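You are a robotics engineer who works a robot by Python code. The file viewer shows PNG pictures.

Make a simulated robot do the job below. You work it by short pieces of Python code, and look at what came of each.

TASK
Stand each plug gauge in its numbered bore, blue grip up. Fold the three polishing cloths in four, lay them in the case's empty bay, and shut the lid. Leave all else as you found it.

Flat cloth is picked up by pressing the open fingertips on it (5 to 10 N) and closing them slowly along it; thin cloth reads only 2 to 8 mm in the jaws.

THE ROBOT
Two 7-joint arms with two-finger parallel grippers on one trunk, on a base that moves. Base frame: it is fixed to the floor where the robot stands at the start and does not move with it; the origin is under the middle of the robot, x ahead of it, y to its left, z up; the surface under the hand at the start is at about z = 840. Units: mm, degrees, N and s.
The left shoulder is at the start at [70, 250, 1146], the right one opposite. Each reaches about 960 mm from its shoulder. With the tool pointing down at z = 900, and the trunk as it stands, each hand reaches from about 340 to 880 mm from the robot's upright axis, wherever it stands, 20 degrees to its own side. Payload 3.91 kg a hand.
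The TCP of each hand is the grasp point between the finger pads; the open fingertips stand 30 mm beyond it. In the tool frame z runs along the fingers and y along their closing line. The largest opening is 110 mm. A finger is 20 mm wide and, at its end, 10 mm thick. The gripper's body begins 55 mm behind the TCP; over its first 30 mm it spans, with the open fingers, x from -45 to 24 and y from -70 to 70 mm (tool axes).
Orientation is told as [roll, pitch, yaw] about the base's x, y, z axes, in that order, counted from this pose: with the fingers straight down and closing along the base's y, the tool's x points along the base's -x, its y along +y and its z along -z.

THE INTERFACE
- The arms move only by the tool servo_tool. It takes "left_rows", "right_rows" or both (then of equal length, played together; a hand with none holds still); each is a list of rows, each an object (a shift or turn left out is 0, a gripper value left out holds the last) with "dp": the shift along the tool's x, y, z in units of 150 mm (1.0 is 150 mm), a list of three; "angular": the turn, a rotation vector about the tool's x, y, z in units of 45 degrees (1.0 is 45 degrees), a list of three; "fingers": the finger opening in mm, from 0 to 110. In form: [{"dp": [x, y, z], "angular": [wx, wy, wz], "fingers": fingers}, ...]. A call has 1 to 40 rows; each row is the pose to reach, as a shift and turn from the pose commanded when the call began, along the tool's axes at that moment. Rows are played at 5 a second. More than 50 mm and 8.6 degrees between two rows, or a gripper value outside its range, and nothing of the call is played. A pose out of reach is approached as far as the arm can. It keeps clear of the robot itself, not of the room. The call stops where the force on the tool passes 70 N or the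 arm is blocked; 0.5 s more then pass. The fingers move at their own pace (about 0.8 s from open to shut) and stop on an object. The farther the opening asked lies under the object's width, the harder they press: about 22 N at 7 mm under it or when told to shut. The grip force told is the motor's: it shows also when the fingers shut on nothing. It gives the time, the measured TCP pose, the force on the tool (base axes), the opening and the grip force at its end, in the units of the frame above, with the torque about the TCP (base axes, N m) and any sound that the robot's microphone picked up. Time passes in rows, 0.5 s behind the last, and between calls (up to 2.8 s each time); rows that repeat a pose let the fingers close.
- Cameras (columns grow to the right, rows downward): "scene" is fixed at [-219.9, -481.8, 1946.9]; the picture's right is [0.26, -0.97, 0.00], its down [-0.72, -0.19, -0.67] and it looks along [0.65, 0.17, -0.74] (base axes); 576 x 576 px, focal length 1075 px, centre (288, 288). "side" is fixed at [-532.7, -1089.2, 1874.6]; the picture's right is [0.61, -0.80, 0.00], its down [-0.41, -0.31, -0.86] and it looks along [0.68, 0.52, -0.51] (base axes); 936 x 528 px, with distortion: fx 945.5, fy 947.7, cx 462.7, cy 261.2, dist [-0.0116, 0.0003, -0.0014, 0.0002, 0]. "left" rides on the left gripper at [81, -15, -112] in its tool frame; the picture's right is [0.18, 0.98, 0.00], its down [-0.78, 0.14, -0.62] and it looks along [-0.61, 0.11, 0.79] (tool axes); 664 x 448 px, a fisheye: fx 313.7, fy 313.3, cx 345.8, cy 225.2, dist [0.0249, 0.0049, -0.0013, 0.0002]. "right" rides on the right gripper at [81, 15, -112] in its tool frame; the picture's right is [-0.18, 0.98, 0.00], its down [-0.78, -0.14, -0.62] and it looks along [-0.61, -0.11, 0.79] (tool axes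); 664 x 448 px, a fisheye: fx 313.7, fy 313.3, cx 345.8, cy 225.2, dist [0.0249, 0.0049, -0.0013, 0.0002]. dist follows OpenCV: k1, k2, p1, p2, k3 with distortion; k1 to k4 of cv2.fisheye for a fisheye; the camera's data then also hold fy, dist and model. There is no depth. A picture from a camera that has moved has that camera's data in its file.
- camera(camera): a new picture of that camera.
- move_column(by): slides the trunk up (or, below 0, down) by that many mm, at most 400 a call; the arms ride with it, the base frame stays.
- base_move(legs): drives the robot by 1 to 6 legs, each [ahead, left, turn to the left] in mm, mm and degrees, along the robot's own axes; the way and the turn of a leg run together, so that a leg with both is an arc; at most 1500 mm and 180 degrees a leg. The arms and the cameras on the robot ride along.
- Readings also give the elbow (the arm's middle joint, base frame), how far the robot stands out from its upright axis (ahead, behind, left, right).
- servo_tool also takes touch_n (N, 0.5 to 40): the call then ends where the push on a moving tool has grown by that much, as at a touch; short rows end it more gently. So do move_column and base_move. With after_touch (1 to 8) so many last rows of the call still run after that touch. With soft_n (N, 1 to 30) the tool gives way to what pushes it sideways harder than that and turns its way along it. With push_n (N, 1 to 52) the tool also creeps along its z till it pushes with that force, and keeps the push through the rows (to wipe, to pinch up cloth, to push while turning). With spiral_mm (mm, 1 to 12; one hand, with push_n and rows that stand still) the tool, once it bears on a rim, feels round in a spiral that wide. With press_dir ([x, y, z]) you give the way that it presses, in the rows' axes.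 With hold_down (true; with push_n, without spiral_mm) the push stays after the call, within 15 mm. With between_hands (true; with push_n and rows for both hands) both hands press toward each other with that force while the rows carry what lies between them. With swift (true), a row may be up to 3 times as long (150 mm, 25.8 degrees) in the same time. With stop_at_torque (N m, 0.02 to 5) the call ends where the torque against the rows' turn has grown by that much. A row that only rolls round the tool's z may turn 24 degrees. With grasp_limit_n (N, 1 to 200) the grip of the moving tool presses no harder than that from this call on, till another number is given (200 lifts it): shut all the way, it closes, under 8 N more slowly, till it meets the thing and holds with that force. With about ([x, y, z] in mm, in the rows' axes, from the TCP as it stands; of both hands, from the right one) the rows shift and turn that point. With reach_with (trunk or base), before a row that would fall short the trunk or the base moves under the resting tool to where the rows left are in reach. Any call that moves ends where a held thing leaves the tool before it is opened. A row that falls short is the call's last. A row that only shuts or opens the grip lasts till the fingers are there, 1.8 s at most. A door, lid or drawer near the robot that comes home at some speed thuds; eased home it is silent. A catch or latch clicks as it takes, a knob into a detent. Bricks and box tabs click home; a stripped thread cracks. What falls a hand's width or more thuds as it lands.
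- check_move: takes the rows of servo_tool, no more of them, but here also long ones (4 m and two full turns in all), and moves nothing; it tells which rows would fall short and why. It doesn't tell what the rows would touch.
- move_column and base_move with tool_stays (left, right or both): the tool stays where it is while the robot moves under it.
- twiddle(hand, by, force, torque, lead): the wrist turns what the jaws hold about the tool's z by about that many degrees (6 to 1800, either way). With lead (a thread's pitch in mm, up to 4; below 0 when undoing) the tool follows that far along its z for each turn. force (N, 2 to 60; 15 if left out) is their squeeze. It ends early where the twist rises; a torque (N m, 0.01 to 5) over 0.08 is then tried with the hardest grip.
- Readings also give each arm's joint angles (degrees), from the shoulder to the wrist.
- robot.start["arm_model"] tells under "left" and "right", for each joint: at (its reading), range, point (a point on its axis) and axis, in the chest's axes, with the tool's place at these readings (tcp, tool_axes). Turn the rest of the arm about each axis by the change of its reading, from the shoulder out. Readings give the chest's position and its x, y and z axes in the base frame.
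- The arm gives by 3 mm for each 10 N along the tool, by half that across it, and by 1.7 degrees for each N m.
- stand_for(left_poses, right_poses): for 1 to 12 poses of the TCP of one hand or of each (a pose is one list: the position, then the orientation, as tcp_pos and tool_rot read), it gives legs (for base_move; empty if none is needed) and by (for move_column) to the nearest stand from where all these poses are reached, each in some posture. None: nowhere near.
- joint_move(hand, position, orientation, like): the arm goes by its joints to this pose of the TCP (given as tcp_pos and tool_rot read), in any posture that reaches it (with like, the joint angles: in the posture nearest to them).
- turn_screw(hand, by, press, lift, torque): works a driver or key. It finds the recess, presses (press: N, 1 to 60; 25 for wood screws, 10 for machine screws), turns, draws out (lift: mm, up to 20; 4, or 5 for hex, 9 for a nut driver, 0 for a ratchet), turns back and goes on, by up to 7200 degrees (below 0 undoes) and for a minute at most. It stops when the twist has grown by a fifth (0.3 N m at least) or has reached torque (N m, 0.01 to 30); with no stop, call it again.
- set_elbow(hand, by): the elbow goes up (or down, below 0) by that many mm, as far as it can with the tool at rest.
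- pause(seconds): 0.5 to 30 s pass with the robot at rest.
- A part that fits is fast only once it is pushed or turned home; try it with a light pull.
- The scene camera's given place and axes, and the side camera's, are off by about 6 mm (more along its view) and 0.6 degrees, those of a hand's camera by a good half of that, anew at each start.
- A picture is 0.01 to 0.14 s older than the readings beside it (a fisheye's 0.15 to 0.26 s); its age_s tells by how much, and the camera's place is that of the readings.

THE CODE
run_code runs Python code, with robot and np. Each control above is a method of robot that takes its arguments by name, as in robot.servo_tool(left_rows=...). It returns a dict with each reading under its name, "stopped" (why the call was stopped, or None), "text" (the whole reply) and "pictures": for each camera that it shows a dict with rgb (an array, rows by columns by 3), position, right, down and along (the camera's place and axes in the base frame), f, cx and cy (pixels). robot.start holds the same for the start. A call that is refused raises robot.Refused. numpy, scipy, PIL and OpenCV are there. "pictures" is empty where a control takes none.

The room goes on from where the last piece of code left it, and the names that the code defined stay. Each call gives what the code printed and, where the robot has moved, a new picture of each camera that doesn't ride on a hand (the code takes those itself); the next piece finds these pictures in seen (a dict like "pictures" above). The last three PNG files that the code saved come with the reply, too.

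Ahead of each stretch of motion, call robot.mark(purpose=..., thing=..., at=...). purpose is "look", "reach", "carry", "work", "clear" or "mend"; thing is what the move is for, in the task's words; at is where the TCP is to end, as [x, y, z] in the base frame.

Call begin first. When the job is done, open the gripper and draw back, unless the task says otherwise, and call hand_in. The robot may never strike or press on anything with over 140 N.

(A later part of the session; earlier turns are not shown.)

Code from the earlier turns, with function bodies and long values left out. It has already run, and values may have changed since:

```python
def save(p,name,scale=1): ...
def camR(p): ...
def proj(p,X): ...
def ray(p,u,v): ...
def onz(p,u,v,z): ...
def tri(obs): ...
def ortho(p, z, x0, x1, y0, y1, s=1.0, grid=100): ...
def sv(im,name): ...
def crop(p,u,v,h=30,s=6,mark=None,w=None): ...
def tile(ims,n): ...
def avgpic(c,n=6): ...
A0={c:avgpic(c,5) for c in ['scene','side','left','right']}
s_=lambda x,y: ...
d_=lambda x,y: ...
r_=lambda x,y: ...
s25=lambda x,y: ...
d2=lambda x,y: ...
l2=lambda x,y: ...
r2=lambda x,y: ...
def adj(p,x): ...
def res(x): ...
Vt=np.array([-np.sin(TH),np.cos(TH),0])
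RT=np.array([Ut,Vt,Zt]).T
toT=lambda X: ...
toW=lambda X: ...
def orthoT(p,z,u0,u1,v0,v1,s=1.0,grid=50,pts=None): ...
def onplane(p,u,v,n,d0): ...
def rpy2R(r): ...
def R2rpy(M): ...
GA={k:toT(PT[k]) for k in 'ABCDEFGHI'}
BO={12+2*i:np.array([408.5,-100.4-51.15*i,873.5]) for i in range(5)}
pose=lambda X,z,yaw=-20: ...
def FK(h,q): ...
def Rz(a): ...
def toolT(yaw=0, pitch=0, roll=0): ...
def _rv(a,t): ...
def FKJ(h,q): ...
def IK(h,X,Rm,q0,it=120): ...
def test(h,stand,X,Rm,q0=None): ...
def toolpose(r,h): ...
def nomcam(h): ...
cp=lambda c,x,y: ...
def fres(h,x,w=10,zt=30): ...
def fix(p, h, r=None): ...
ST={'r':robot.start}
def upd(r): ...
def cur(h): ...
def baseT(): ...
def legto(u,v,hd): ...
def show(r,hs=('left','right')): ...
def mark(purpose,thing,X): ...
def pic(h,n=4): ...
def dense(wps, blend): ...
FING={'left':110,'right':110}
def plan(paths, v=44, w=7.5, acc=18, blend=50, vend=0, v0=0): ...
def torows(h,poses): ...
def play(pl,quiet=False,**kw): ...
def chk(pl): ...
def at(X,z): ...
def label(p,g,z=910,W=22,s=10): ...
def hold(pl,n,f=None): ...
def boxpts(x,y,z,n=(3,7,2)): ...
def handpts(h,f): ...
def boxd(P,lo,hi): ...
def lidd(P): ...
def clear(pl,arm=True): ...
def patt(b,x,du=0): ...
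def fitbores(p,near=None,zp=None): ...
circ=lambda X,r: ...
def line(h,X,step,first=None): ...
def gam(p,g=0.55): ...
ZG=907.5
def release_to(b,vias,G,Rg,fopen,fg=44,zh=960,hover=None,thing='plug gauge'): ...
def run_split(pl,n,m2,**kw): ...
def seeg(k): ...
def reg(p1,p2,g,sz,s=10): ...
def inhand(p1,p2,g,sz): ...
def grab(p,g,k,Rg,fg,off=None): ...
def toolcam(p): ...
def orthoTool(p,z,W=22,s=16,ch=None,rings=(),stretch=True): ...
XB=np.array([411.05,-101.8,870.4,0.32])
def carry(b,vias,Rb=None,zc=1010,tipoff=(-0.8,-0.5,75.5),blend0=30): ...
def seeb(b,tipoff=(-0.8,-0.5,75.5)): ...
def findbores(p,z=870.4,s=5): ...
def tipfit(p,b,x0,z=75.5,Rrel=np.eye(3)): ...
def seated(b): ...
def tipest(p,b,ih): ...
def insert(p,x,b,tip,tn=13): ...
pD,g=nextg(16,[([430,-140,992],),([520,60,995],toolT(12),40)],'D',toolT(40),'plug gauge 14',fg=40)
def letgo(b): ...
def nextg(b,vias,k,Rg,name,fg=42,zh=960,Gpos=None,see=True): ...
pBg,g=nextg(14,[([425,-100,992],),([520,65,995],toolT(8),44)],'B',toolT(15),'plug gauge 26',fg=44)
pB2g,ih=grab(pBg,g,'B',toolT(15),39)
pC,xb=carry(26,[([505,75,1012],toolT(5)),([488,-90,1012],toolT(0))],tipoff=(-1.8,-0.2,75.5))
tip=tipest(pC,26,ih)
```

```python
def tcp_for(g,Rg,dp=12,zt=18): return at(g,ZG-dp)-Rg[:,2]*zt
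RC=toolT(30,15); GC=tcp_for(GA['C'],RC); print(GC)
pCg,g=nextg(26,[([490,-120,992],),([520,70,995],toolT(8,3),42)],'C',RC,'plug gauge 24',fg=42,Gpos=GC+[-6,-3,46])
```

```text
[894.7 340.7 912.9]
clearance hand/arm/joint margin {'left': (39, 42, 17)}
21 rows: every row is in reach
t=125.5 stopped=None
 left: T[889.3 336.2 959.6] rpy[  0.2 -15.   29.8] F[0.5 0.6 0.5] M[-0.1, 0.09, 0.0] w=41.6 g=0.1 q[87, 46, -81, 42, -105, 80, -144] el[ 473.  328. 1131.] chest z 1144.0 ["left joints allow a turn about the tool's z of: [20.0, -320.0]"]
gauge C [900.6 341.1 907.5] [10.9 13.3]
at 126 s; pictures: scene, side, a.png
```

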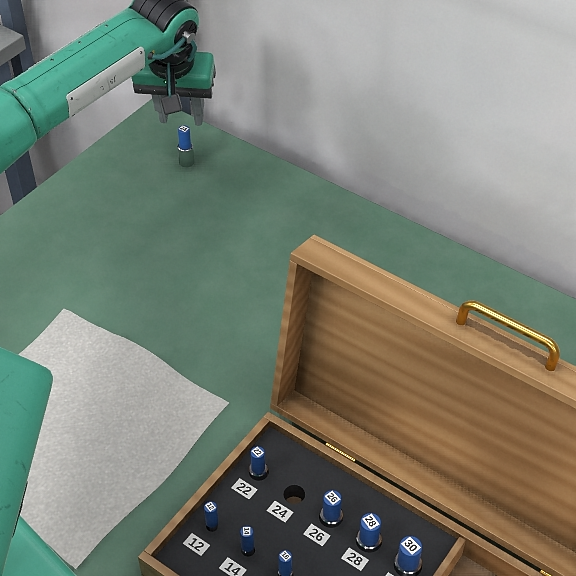

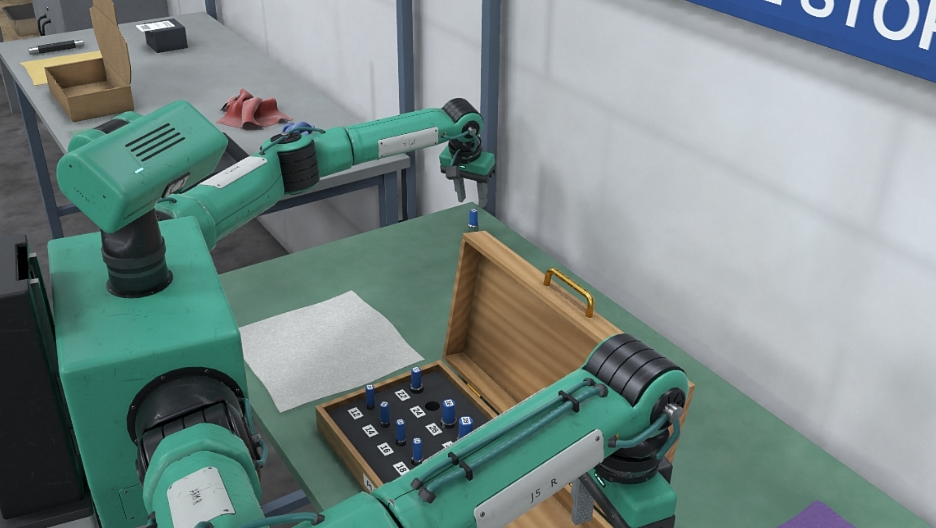

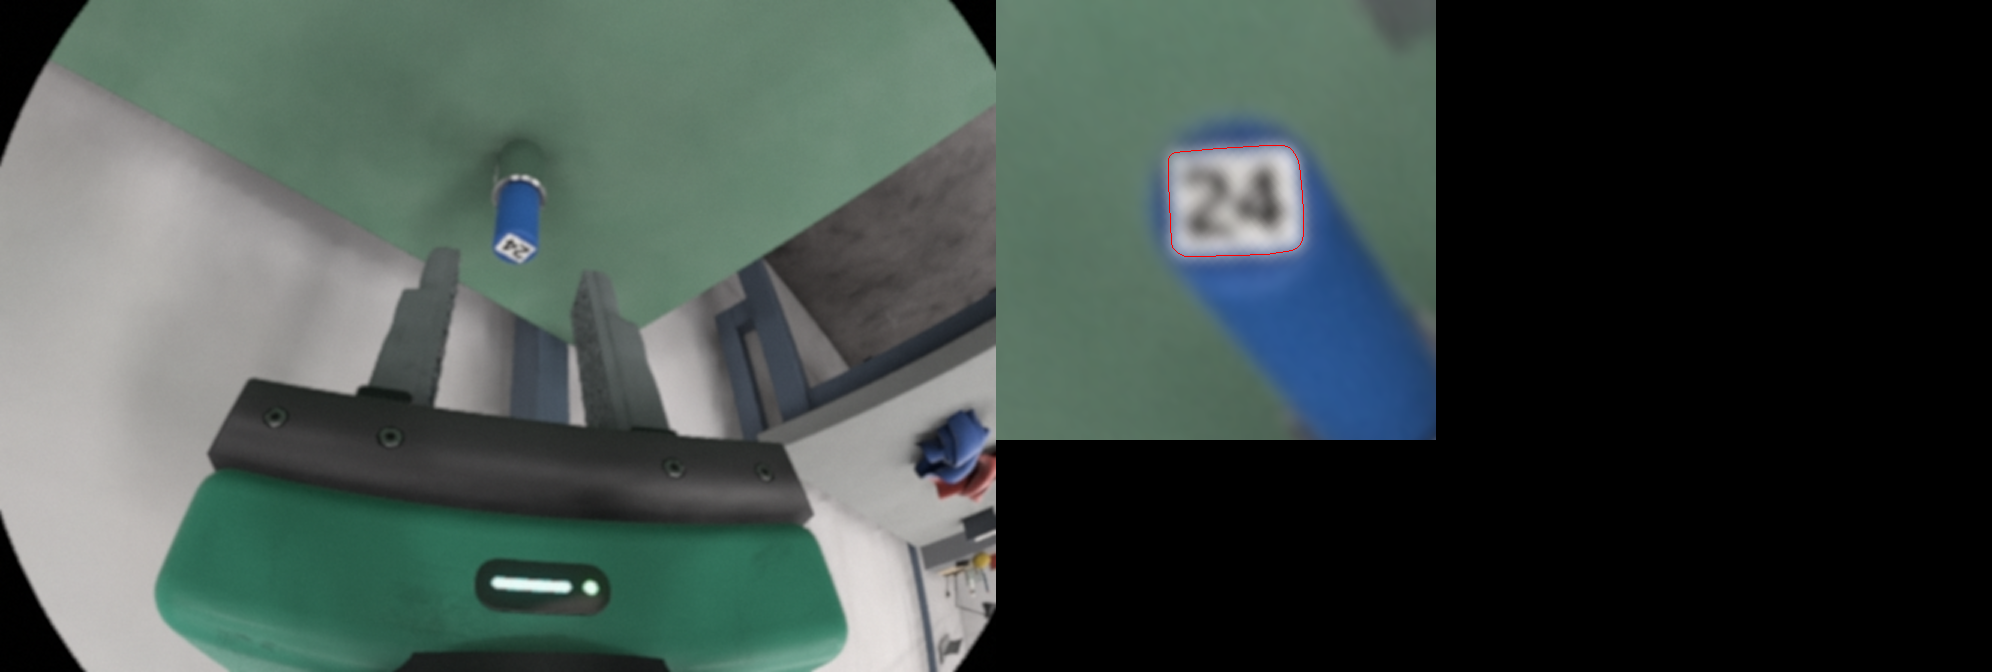

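```python
def virt(p,rel):
    q=dict(p); q['tcp']=p['tcp']+p['Rt']@rel[1]; q['Rt']=p['Rt']@rel[0]; return q
def grab_t(p,g,k,Rg,yaw,fg,pre=None):
    _,sz,_=label(p,GA[k],ZG); X=tcp_for(g,Rg)
    pl=plan({'left':([] if pre is None else pre)+[(X,Rg,fg)]},v=30,blend=20); clear(pl); hold(pl,1,0)
    r=play(pl,grasp_limit_n=25); p2=pic('left',8)
    rel=(Rg.T@toolT(yaw),Rg.T@(at(g,ZG+6)-X))
    ih=inhand(p,virt(p2,rel),g,sz); uv=proj(p2,toW(g))
    sv(tile([crop(gam(p2),uv[0].round(),uv[1].round()-45,75,4.3),orthoT(gam(p2),ZG,g[0]-20,g[0]+20,g[1]-20,g[1]+20,16,0,pts=[ih[0]])],2),'b.png')
    return p2,ih,rel
pC2,ih,rel=grab_t(pCg,g,'C',RC,30,38)
assert 13<ST['r']['left_width']<21
def seeb_t(b,rel,tipoff=(-1.5,-0.2,75.5)):
    p=virt(pic('left',8),rel); x=fitbores(p); t,Rm=toT(p['tcp']),RT.T@p['Rt']; print('bore',patt(b,x).round(2).tolist(),'in virt tool',(Rm.T@(patt(b,x)-t)).round(2).tolist(),'cam',toolcam(p)['position'])
    sv(tile([orthoTool(p,tipoff[2],W=22,s=18),orthoTool(p,tipoff[2],W=22,s=18,rings=[(tipoff[0],tipoff[1],b/2)])],2),'a.png')
    return p,x
Rb=toolT(0,15); B=patt(24,XB); T=B-Rb@(rel[1]+rel[0]@[-1.5,-0.2,75.5]); t,Rm=cur('left')
pl=plan({'left':[(t+[-12,-4,72],),([510,75,1012],toolT(8,15)),(T+[0,0,64],Rb),(T+[0,0,9],)]},blend=[30,70,35])
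c=clear(pl); r=chk(pl); assert c['left'][0]>12 and c['left'][1]>10 and 'every row' in r['text']
mark('carry','plug gauge 24',T-[0,0,25]); play(pl)
pC,xb=seeb_t(24,rel); print(tipfit(pC,24,(-1.5,0)))
```

```text
clearance hand/arm/joint margin {'left': (329, 320, 26)}
t=127.2 stopped=None
 left: T[897.  340.1 912.4] rpy[ -0.3 -14.8  30.4] F[0.5 0.4 0.9] M[0.0, 0.08, 0.01] w=17.5 g=22.1 q[83, 44, -81, 36, -104, 76, -146] el[ 480.  314. 1111.] chest z 1144.0 ["left joints allow a turn about the tool's z of: [20.0, -320.0]"]
ncc 0.96 shift [-1.16, 0.6, -0.01] top lower by -3.14 top in tool [3.88, -0.6, 2.24] at dz0 [-0.06, -0.1, 5.36]
clearance hand/arm/joint margin {'left': (60, 95, 10)}
21 rows: every row is in reach
t=132.5 stopped=None
 left: T[ 490.9 -151.8  951.4] rpy[  0.1 -15.   -0. ] F[ 0.3  0.3 -1. ] M[-0.04, 0.06, -0.01] w=17.5 g=21.5 q[86, 28, -87, 124, -107, 97, -75] el[ 525.  210. 1120.] chest z 1146.1 ["left joints allow a turn about the tool's z of: [100.0, -250.0]"]
labels [22, 24, 26, 28, 30] fit [412.81, -99.35, 870.43, 0.14] rms px 0.16
bore [500.64, -150.27, 870.43] in virt tool [-5.2, 0.8, 81.38] cam [114.2 -14.6 -85. ]
(array([-2.4, -0.5]), 22)
at 133 s; pictures: scene, side, b.png, a.png
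```

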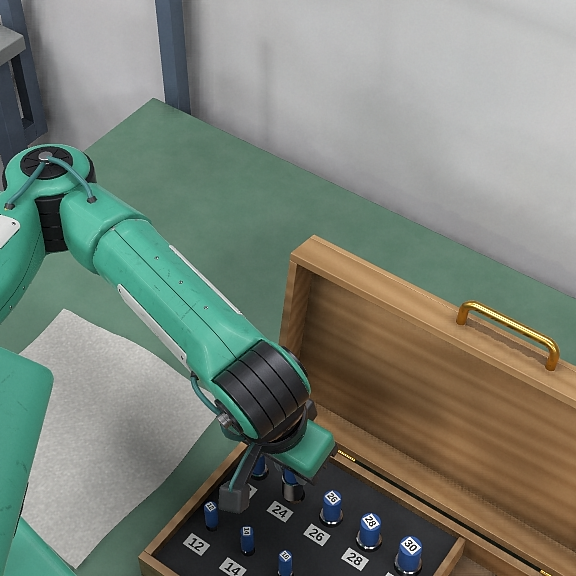

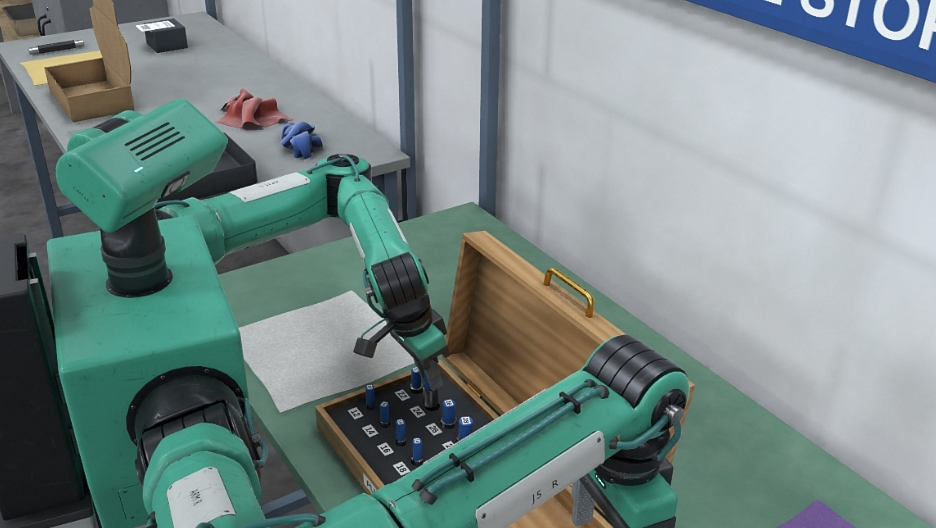

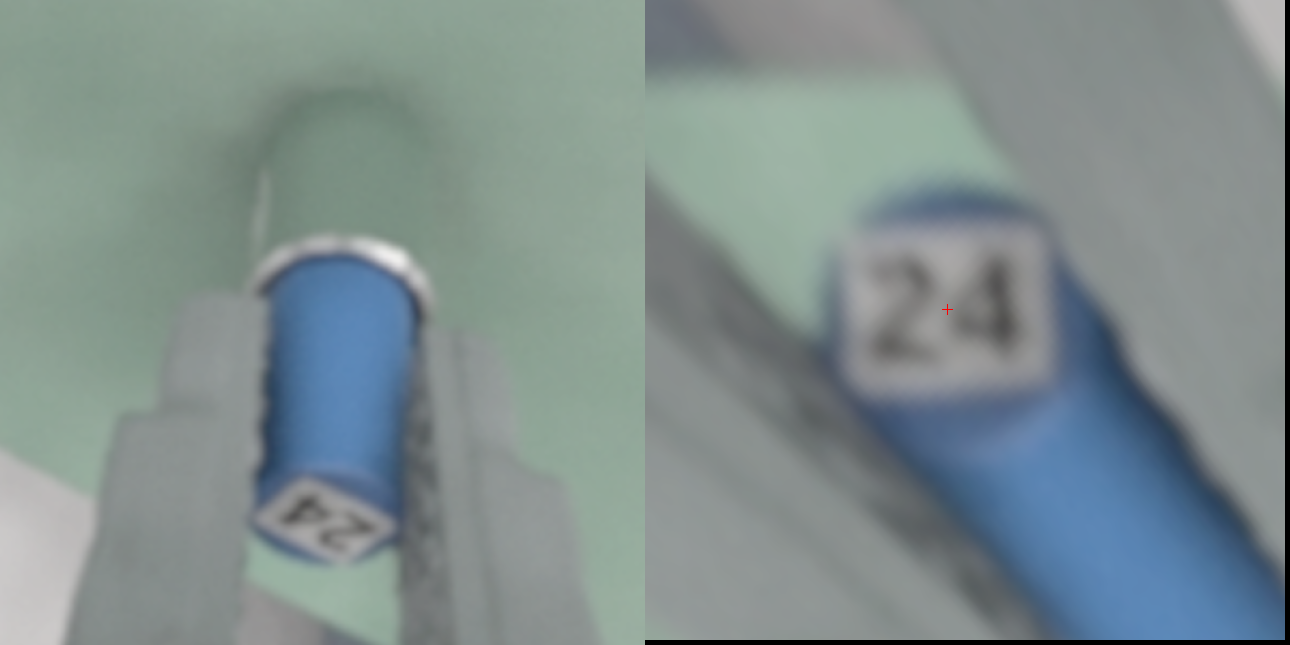

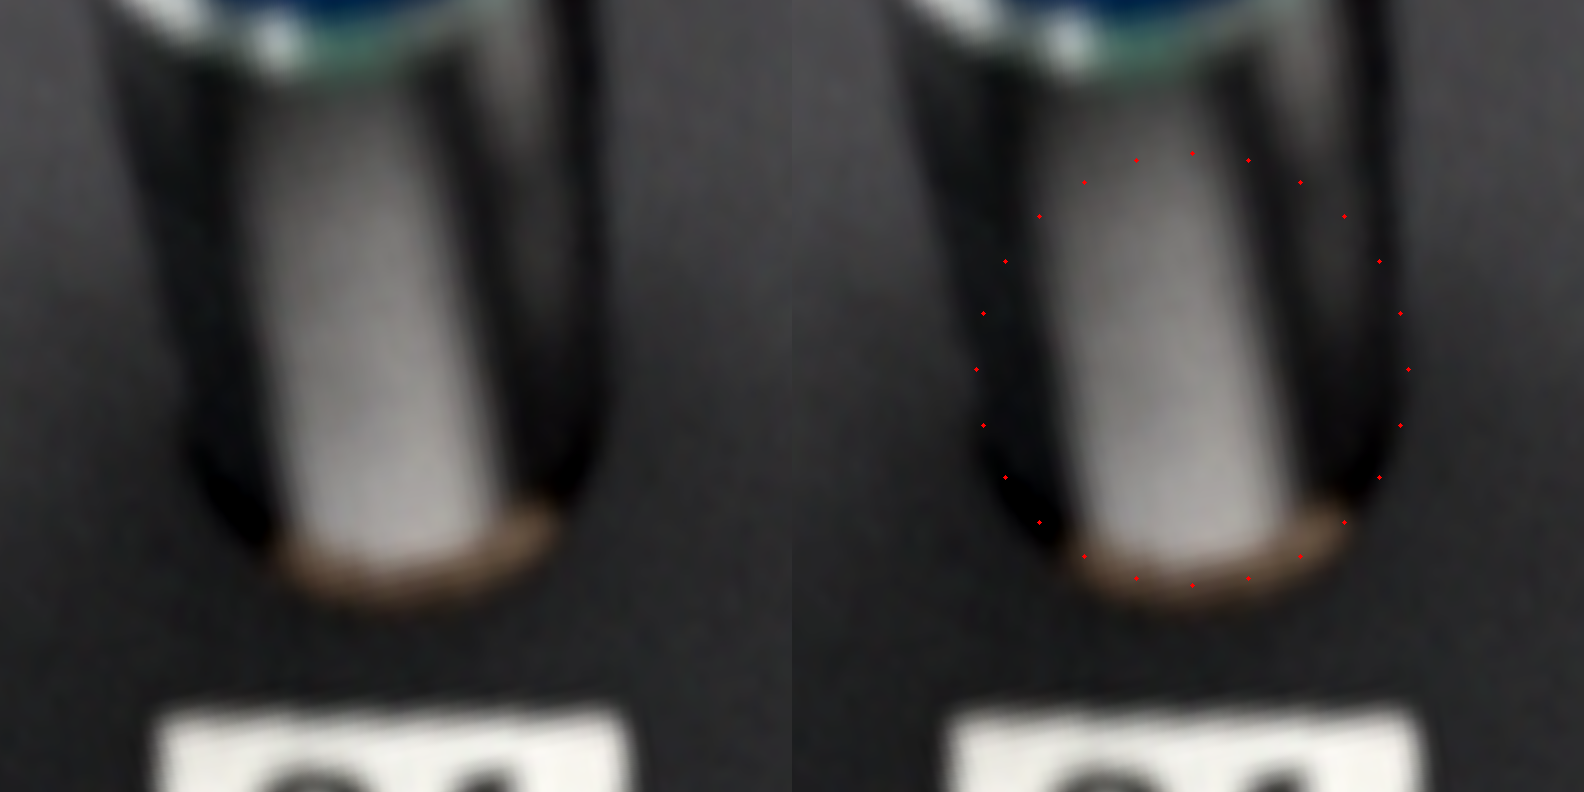

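```python
r=insert(pC,xb,24,(-2.7,-0.15,75.7),13)
```

```text
shift [2.5, 0.62, -5.67]
t=134.4 stopped=None
 left: T[ 493.4 -151.1  918.8] rpy[  0.  -15.2   0. ] F[ 2.1 -1.3  6.4] M[-0.13, 0.07, -0.04] w=17.5 g=21.8 q[83, 28, -90, 124, -112, 95, -75] el[ 523.  213. 1102.] chest z 1146.3 ["left joints allow a turn about the tool's z of: [100.0, -260.0]"]
depth 26.9
at 134 s; pictures: scene, side
```

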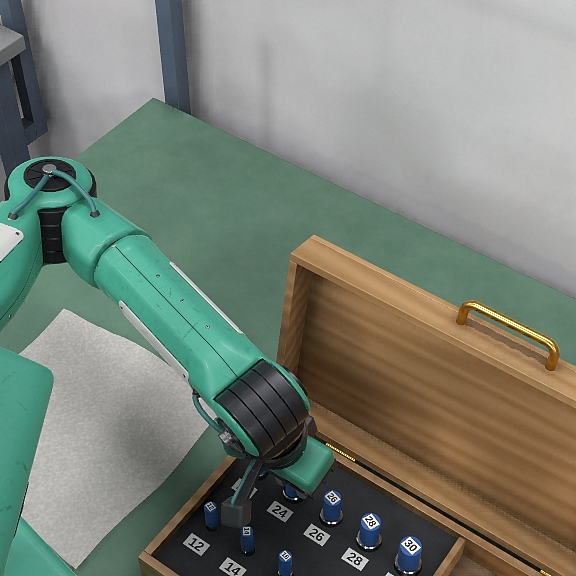

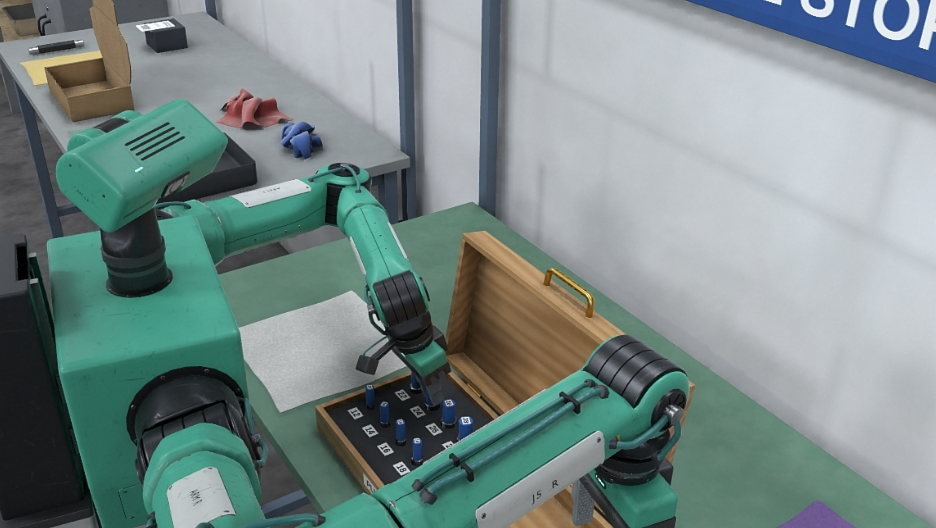

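```python
L0=fix(A0['left'],'left')
ims=[]
for J in ([663,-99],[680,-120]):
    m=np.vstack([proj(L0,toW(circ(at(J,z),r)))[::2] for z,r in ((838,10),(871,10),(907.5,6.5))]); ims.append(crop(gam(L0,0.7),150,90,30,14,mark=m))
sv(tile(ims,2),'a.png')
for J in ([663,-99],[680,-120]):
    print(J)
    for pit in (-20,-25,-30,-35,-40,-45):
        row=[]
        for yaw in (15,25,35,45,55,65,80):
            Rg=toolT(yaw,pit); X=tcp_for(J,Rg); row.append(round(min(lidd(handpts('left',36)@Rg.T+X-Rg[:,2]*d).min() for d in (0,25,50))))
        print(pit,row)
gz=np.array([patt(b,XB) for b in BO if b!=20])
def gclear(P): 
    return min((np.maximum(np.linalg.norm(P[:,:2]-q[:2],axis=1)-11,P[:,2]-916)).min() for q in gz)
hp=lambda f:np.vstack([handpts('left',f),boxpts((-45,24),(-72,72),(-85,-55),(8,30,4)),boxpts((-40,36),(-78,78),(-135,-85),(8,30,5))])
for pit in (-25,-30,-35):
    for yaw in (0,30,45,60,90,120):
        Rg=toolT(yaw,pit); X=tcp_for(patt(20,XB),Rg)+[0,0,8]; P=hp(28)@Rg.T+X
        q,e,mg,pts=test('left',(*baseT(),0),X,Rg,ST['r']['left_joint angles'])
        print(pit,yaw,round(lidd(P).min()),round(gclear(P)),q.round(),round(e),round(mg))
```

```text
[663, -99]
-20 [-22, -18, -19, -22, -19, -13, -22]
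-25 [-21, -20, -22, -18, -12, -6, -16]
-30 [-15, -14, -12, -9, -5, -1, -10]
-35 [-2, -2, -1, 0, 2, 4, -6]
-40 [11, 10, 10, 10, 10, 10, 0]
-45 [24, 22, 19, 17, 16, 14, 6]
[680, -120]
-20 [-22, -19, -15, -9, -11, -21, -22]
-25 [-10, -8, -5, -1, -3, -14, -20]
-30 [2, 3, 5, 8, 2, -7, -18]
-35 [15, 15, 16, 17, 6, -4, -15]
-40 [28, 27, 27, 25, 12, -1, -14]
-45 [41, 39, 36, 32, 18, 5, -10]
-25 0 41 9 [ 88.   6. -96.  93. -68.  82. -85.] 0 29
-25 30 53 6 [ 80.  12. -88. 102. -80.  77. -53.] 0 35
-25 45 53 11 [ 77.  14. -85. 106. -87.  75. -35.] 0 37
-25 60 61 19 [ 75.  15. -83. 111. -95.  73. -17.] 0 33
-25 90 93 22 [  75.   16.  -84.  118. -111.   75.   21.] 0 26
-25 120 113 19 [  81.   12.  -91.  121. -121.   79.   60.] 0 23
-30 0 21 9 [ 87.   6. -96.  91. -63.  82. -88.] 0 29
-30 30 37 6 [ 78.  13. -86. 101. -77.  76. -56.] 0 36
-30 45 44 10 [ 74.  16. -83. 106. -86.  73. -38.] 0 38
-30 60 55 18 [ 72.  17. -81. 111. -95.  71. -20.] 0 33
-30 90 92 20 [  70.   18.  -82.  119. -115.   72.   20.] 0 25
-30 120 116 18 [  78.   13.  -91.  123. -128.   79.   61.] 0 21
-35 0 2 9 [ 86.   6. -96.  88. -59.  83. -91.] 0 29
-35 30 20 6 [ 75.  14. -84. 100. -74.  75. -59.] 0 37
-35 45 36 10 [ 71.  17. -80. 106. -84.  72. -41.] 0 38
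-35 60 48 17 [ 68.  19. -79. 112. -95.  69. -23.] 0 32
-35 90 90 17 [  66.   20.  -80.  121. -119.   69.   18.] 0 23
-35 120 119 17 [  75.   15.  -90.  126. -135.   78.   62.] 0 18
at 134 s; pictures: a.png
```

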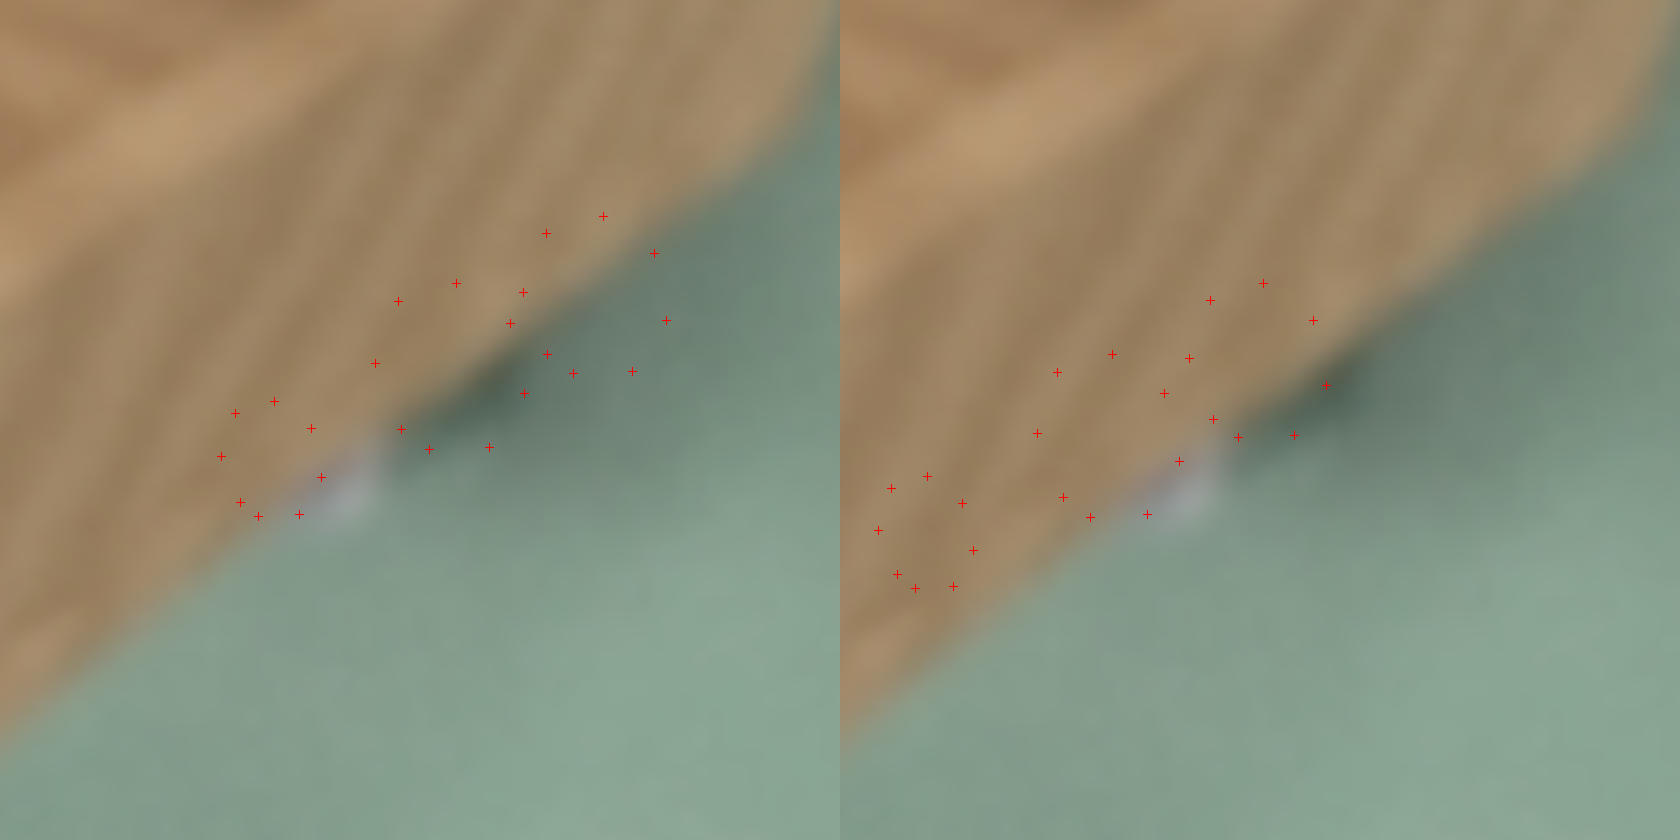

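```python
GA['J']=np.array([682,-117,ZG]); RJ=toolT(45,-36); XJ=tcp_for(GA['J'],RJ); HJ=XJ-RJ[:,2]*58+[3,3,0]
t,Rm=cur('left'); fo=ST['r']['left_width']+14; FING['left']=fo
pl=plan({'left':[(at(t,t[2]+55),Rm,fo),([490,-90,990],toolT(4,12)),([535,75,995],toolT(20,-3),38),([710,60,985],toolT(42,-32),38),(HJ,RJ,38)]},blend=[22,60,80,70])
print(HJ); c=clear(pl); r=chk(pl); print([round(lidd(handpts('left',F)@Rm_.T+X).min()) for X,Rm_,F in pl['left']])
assert c['left'][0]>20 and c['left'][1]>10 and 'every row' in r['text']
letgo(24); mark('reach','plug gauge 20',XJ); play(pl)
pJ=pic('left',6); save(pJ,'b.png',2)
g,sz,im=label(pJ,GA['J'],ZG,W=30); print(g,sz); sv(im,'a.png')
```

```text
[716.6 -82.4 957. ]
clearance hand/arm/joint margin {'left': (27, 82, 16)}
17 rows: every row is in reach
[59, 63, 69, 65, 47, 27, 39, 55, 54, 61, 64, 63, 63, 49, 34, 38, 39]
t=138.9 stopped=None
 left: T[717.  -84.5 958.2] rpy[-0.  35.6 44.8] F[0.  0.8 0. ] M[-0.09, 0.02, 0.06] w=37.4 g=0.0 q[81, 32, -77, 67, -65, 94, -88] el[ 513.  239. 1093.] chest z 1145.5 ["left joints allow a turn about the tool's z of: [80.0, -290.0]"]
[ 675.8 -117.3  907.5] [11.  9.]
at 139 s; pictures: scene, side, b.png, a.png
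```

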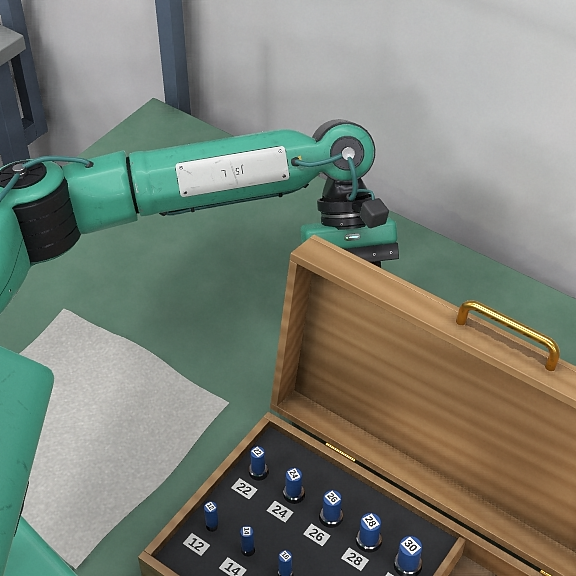

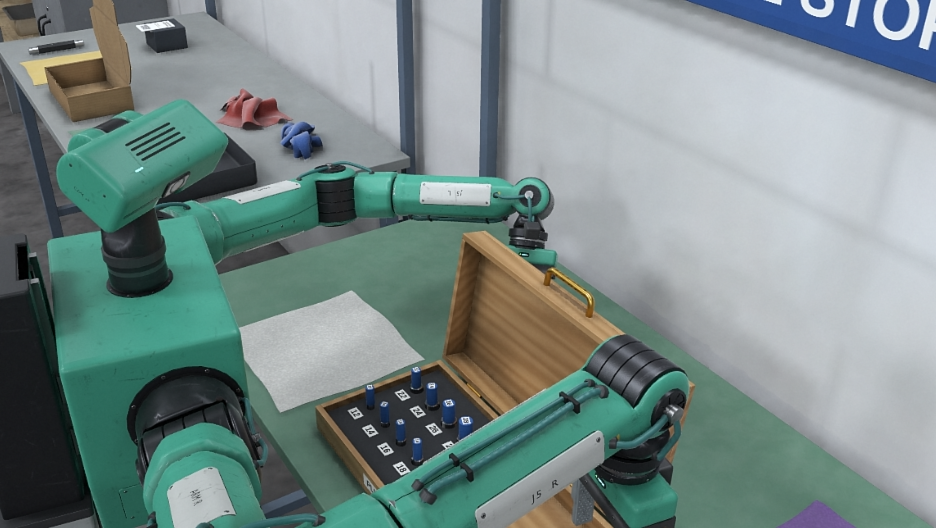

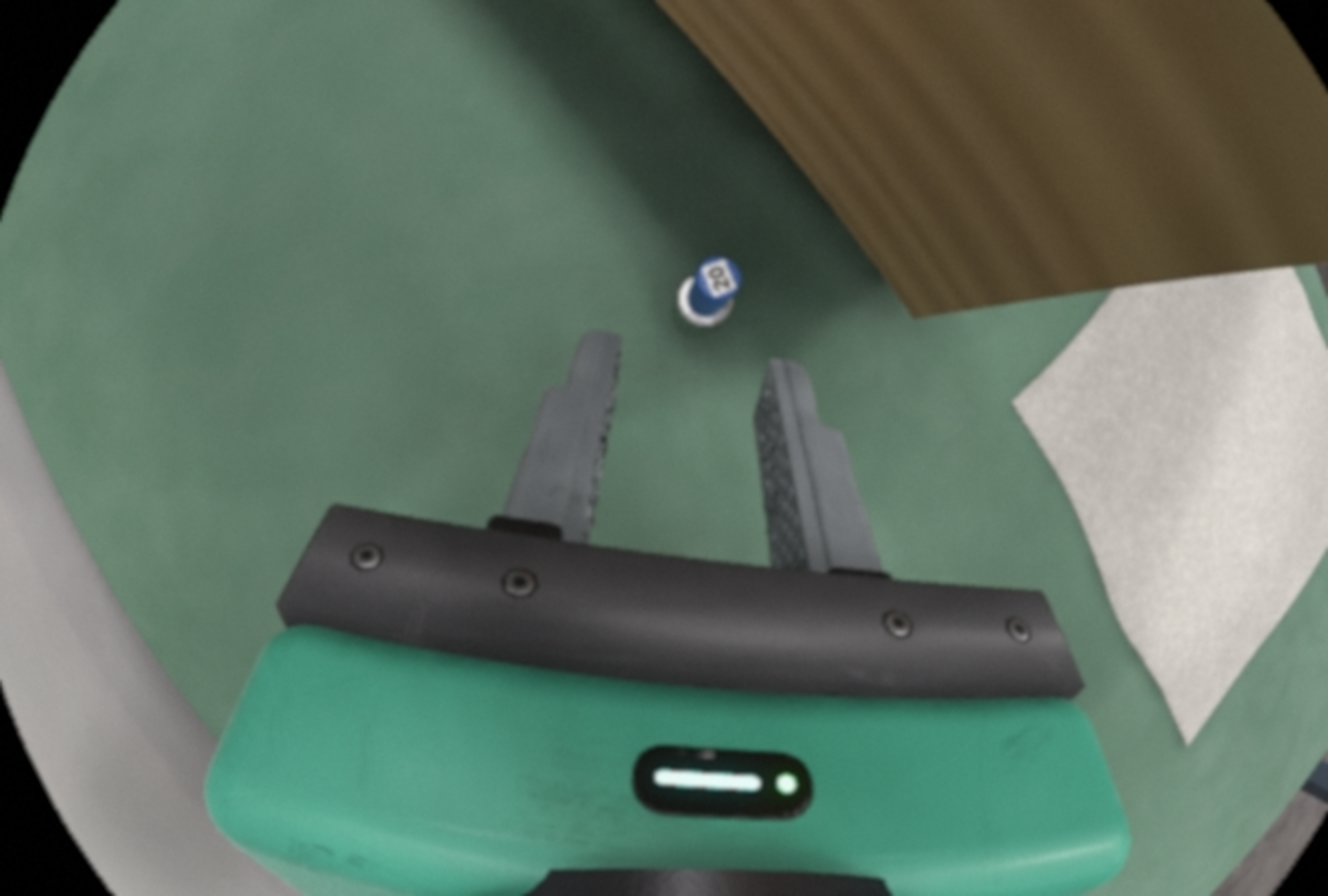

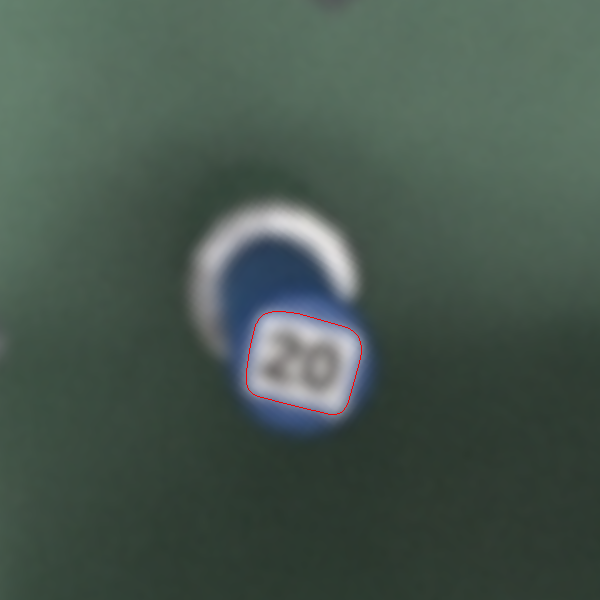

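```python
print('lid corner',toT(onplane(pJ,457.3,158.8,Vt,-64)),toT(onplane(pJ,663,131,Vt,-64)), 'model back face',[round(float(lidd(toT(onplane(pJ,*q,Vt,-64))[None])[0]),1) for q in [(457.3,158.8),(663,131)]])
RJ=toolT(45,-38); X=tcp_for(g,RJ); print(X,lidd(handpts('left',34)@RJ.T+X).min())
GA['J']=g.copy()
pJ2,ih,rel=grab_t(pJ,g,'J',RJ,45,34,pre=[(X-RJ[:,2]*32,RJ,36)])
```

```text
lid corner [608.5 -64.  867.6] [ 644.1  -64.  1053.9] model back face [15.1, 1.0]
[ 683.7 -109.4  909.7] 18.489082805264616
clearance hand/arm/joint margin {'left': (18, 58, 23)}
t=140.6 stopped=None
 left: T[ 683.9 -109.6  909.8] rpy[ 0.3 38.2 45. ] F[0.2 0.4 0.4] M[-0.07, 0.03, 0.02] w=13.1 g=22.0 q[75, 32, -77, 72, -65, 88, -86] el[ 507.  241. 1062.] chest z 1145.5 ["left joints allow a turn about the tool's z of: [80.0, -290.0]"]
ncc 0.87 shift [-0.57, -1.13, -0.01] top lower by -3.45 top in tool [-1.24, -1.1, 2.84] at dz0 [-0.93, -0.77, 6.29]
at 141 s; pictures: scene, side, b.png
```

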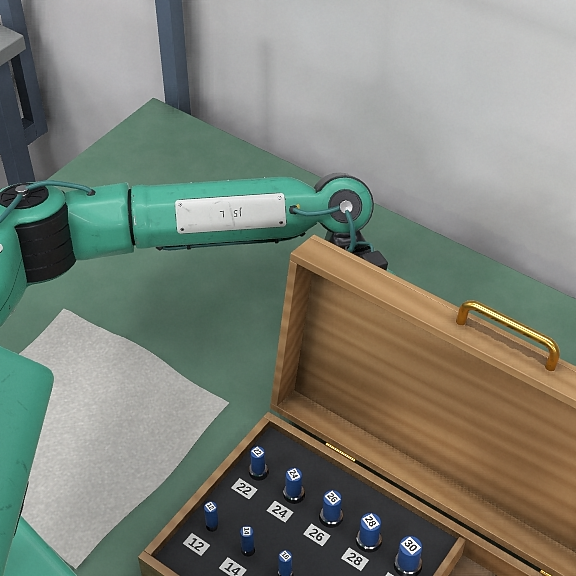

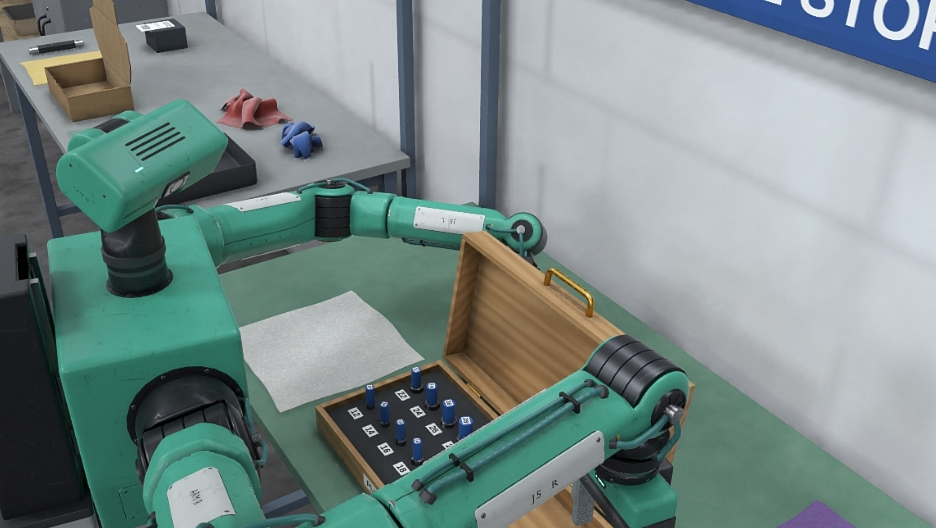

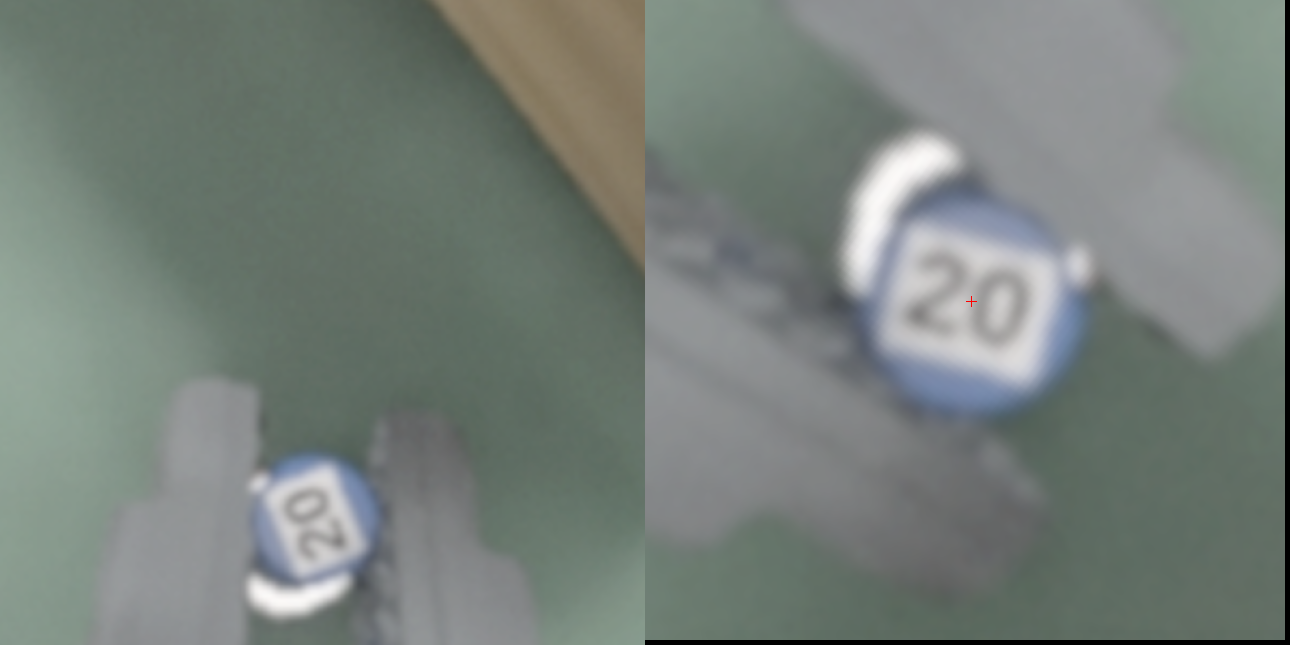

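```python
Rb=toolT(80,-38); B=patt(20,XB); tipJ=np.array([-1.0,-0.3,75.5]); T=B-Rb@(rel[1]+rel[0]@tipJ); t,Rm=cur('left')
pl=plan({'left':[(t+[14,14,45],),([705,45,1000],toolT(52,-38)),([500,45,1010],toolT(68,-38)),([425,-150,1012],toolT(78,-38)),(T+[0,0,66],Rb),(T+[0,0,11],)]},blend=[25,80,80,60,35])
c=clear(pl); r=chk(pl); print([round(lidd(handpts('left',F)@Rm_.T+X).min()) for X,Rm_,F in pl['left']])
print('gauges',[round(gclear(hp(14)@Rm_.T+X)) for X,Rm_,F in pl['left'][-5:]],gclear(hp(28)@Rb.T+T-[0,0,25]))
assert c['left'][0]>15 and c['left'][1]>10 and 'every row' in r['text']
mark('carry','plug gauge 20',T-[0,0,25]); play(pl)
pC=virt(pic('left',8),rel); save(gam(pC,0.7),'b.png',2); print(findbores(pC).keys(),toT(pC['tcp']))
sv(orthoT(gam(pC,0.7),870.4,340,540,-380,-180,5,10,pts=[patt(b,XB) for b in BO]+[patt(b,XB,-27.9) for b in BO]),'a.png')
```

```text
clearance hand/arm/joint margin {'left': (21, 60, 11)}
20 rows: every row is in reach
[21, 24, 25, 36, 67, 72, 74, 75, 85, 73, 62, 59, 61, 70, 79, 84, 88, 87, 82, 81]
gauges [64, 63, 43, 36, 27] 14.62784765183244
t=145.1 stopped=None
 left: T[ 414.1 -297.3  952.6] rpy[-0.1 37.9 80.1] F[ 0.4  0.9 -0.7] M[-0.07, 0.04, -0.01] w=13.1 g=22.1 q[80, 22, -87, 121, -105, 57, 10] el[ 527.  177. 1079.] chest z 1144.9 ["left joints allow a turn about the tool's z of: [190.0, -190.0]"]
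dict_keys([30]) [ 412.4 -308.4  956.5]
at 145 s; pictures: scene, side, b.png, a.png
```

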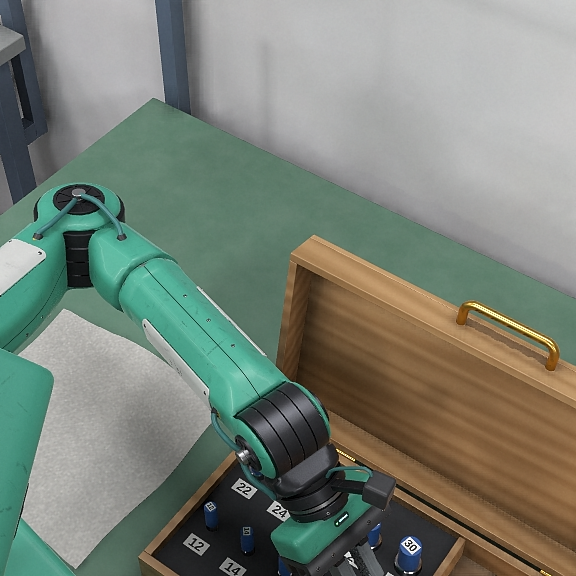

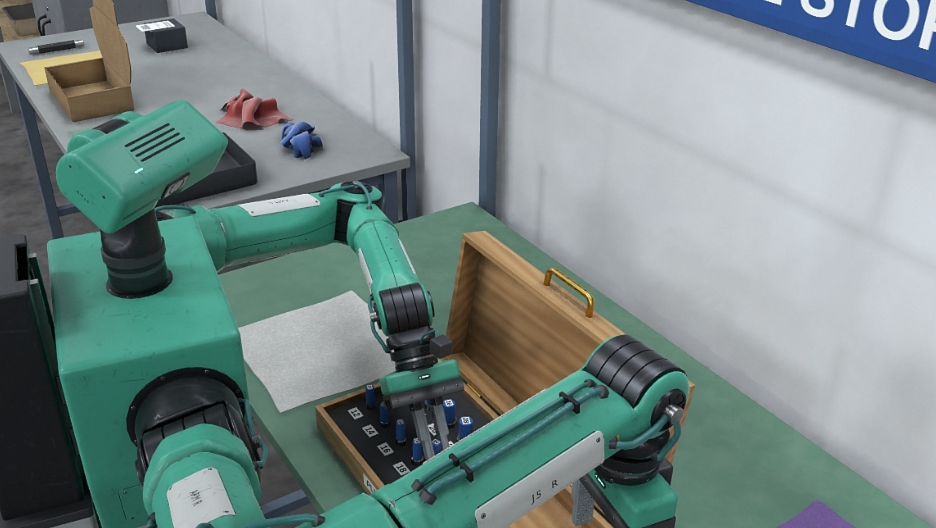

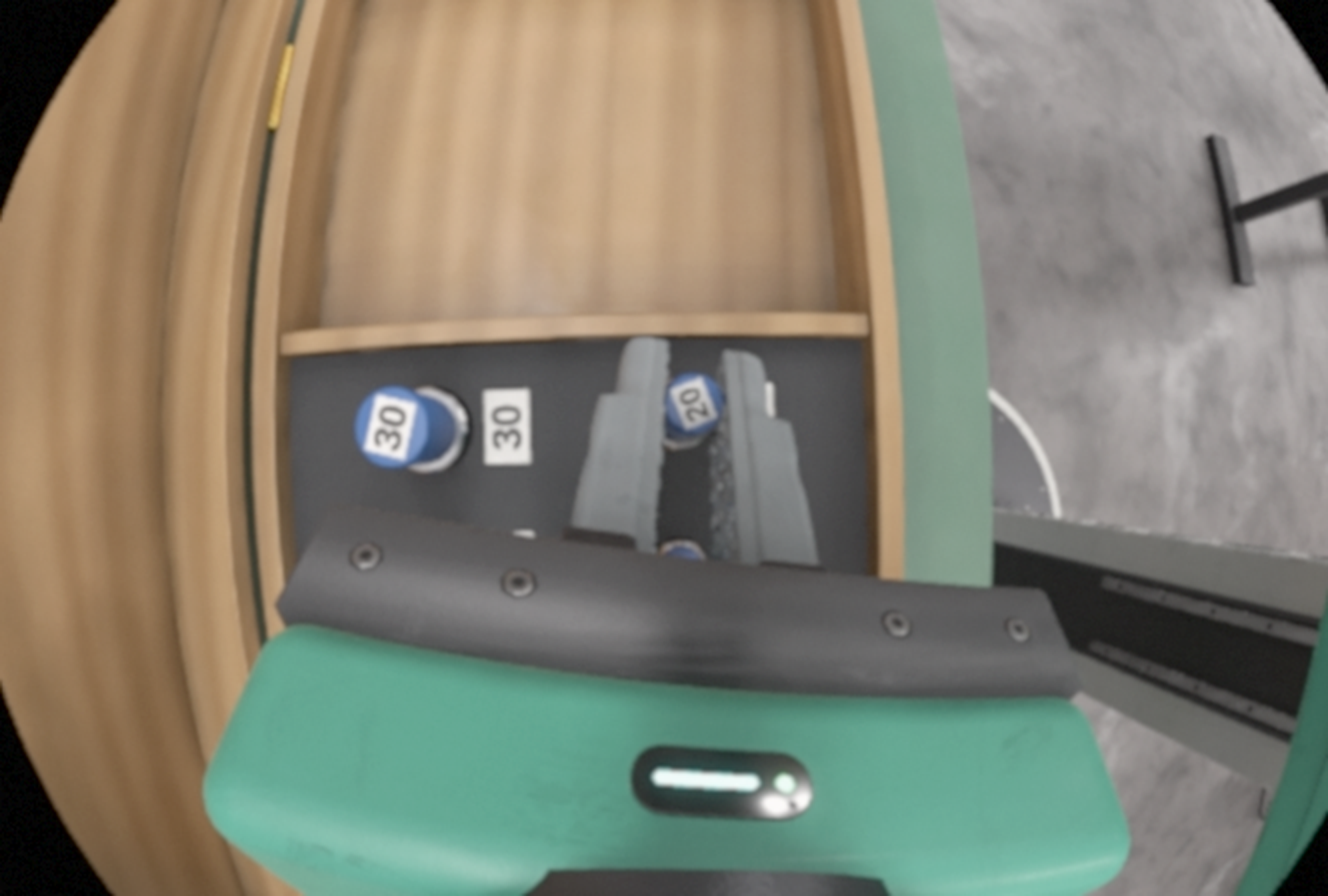

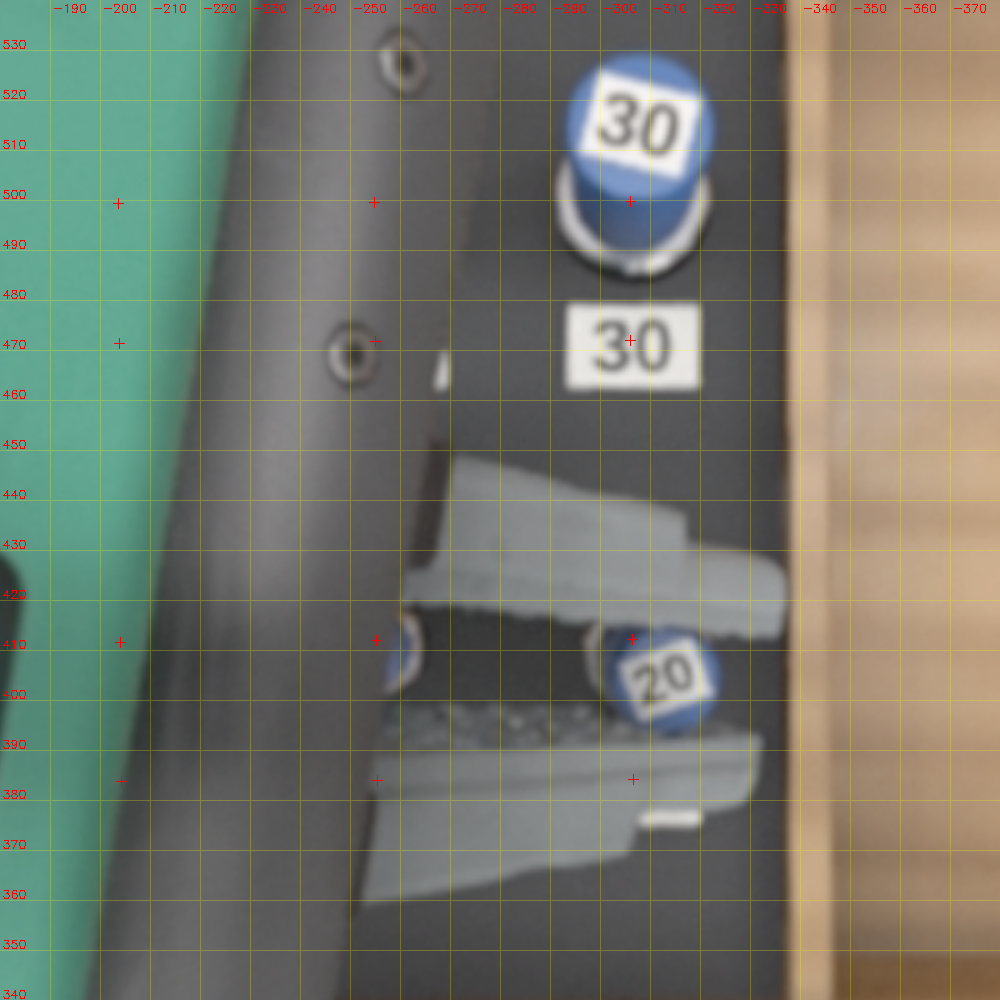

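```python
pC20=pC
for q in [(606,69),(622,141),(620,107)]: print('foot',toT(onz(pC,*q,10)))
for z in (200,300): print('base rim',z,[toT(onz(pC,*q,z)).round() for q in [(496,197),(515,220),(528,256)]])
xb=np.array([411.1,-306.8+4*51.15,870.4,0])
r=insert(pC,xb+[0,0.35,0,0],20,tipJ,13)
```

```text
foot [-1187.2 -1129.6    10. ]
foot [-1210.2  -705.     10. ]
foot [-1249.   -908.1    10. ]
base rim 200 [array([-162., -369.,  200.]), array([-238., -292.,  200.]), array([-295., -167.,  200.])]
base rim 300 [array([ -96., -361.,  300.]), array([-163., -293.,  300.]), array([-214., -181.,  300.])]
shift [-1.98, 0.56, -10.63]
t=147.2 stopped=None
 left: T[ 411.8 -295.8  916.6] rpy[-0.2 38.2 80. ] F[-0.3  2.2 10.4] M[-0.05, 0.14, -0.03] w=13.1 g=22.1 q[76, 23, -89, 121, -110, 55, 9] el[ 522.  180. 1055.] chest z 1144.9 ["left joints allow a turn about the tool's z of: [260.0, -200.0]"]
depth 25.4
at 147 s; pictures: scene, side
```

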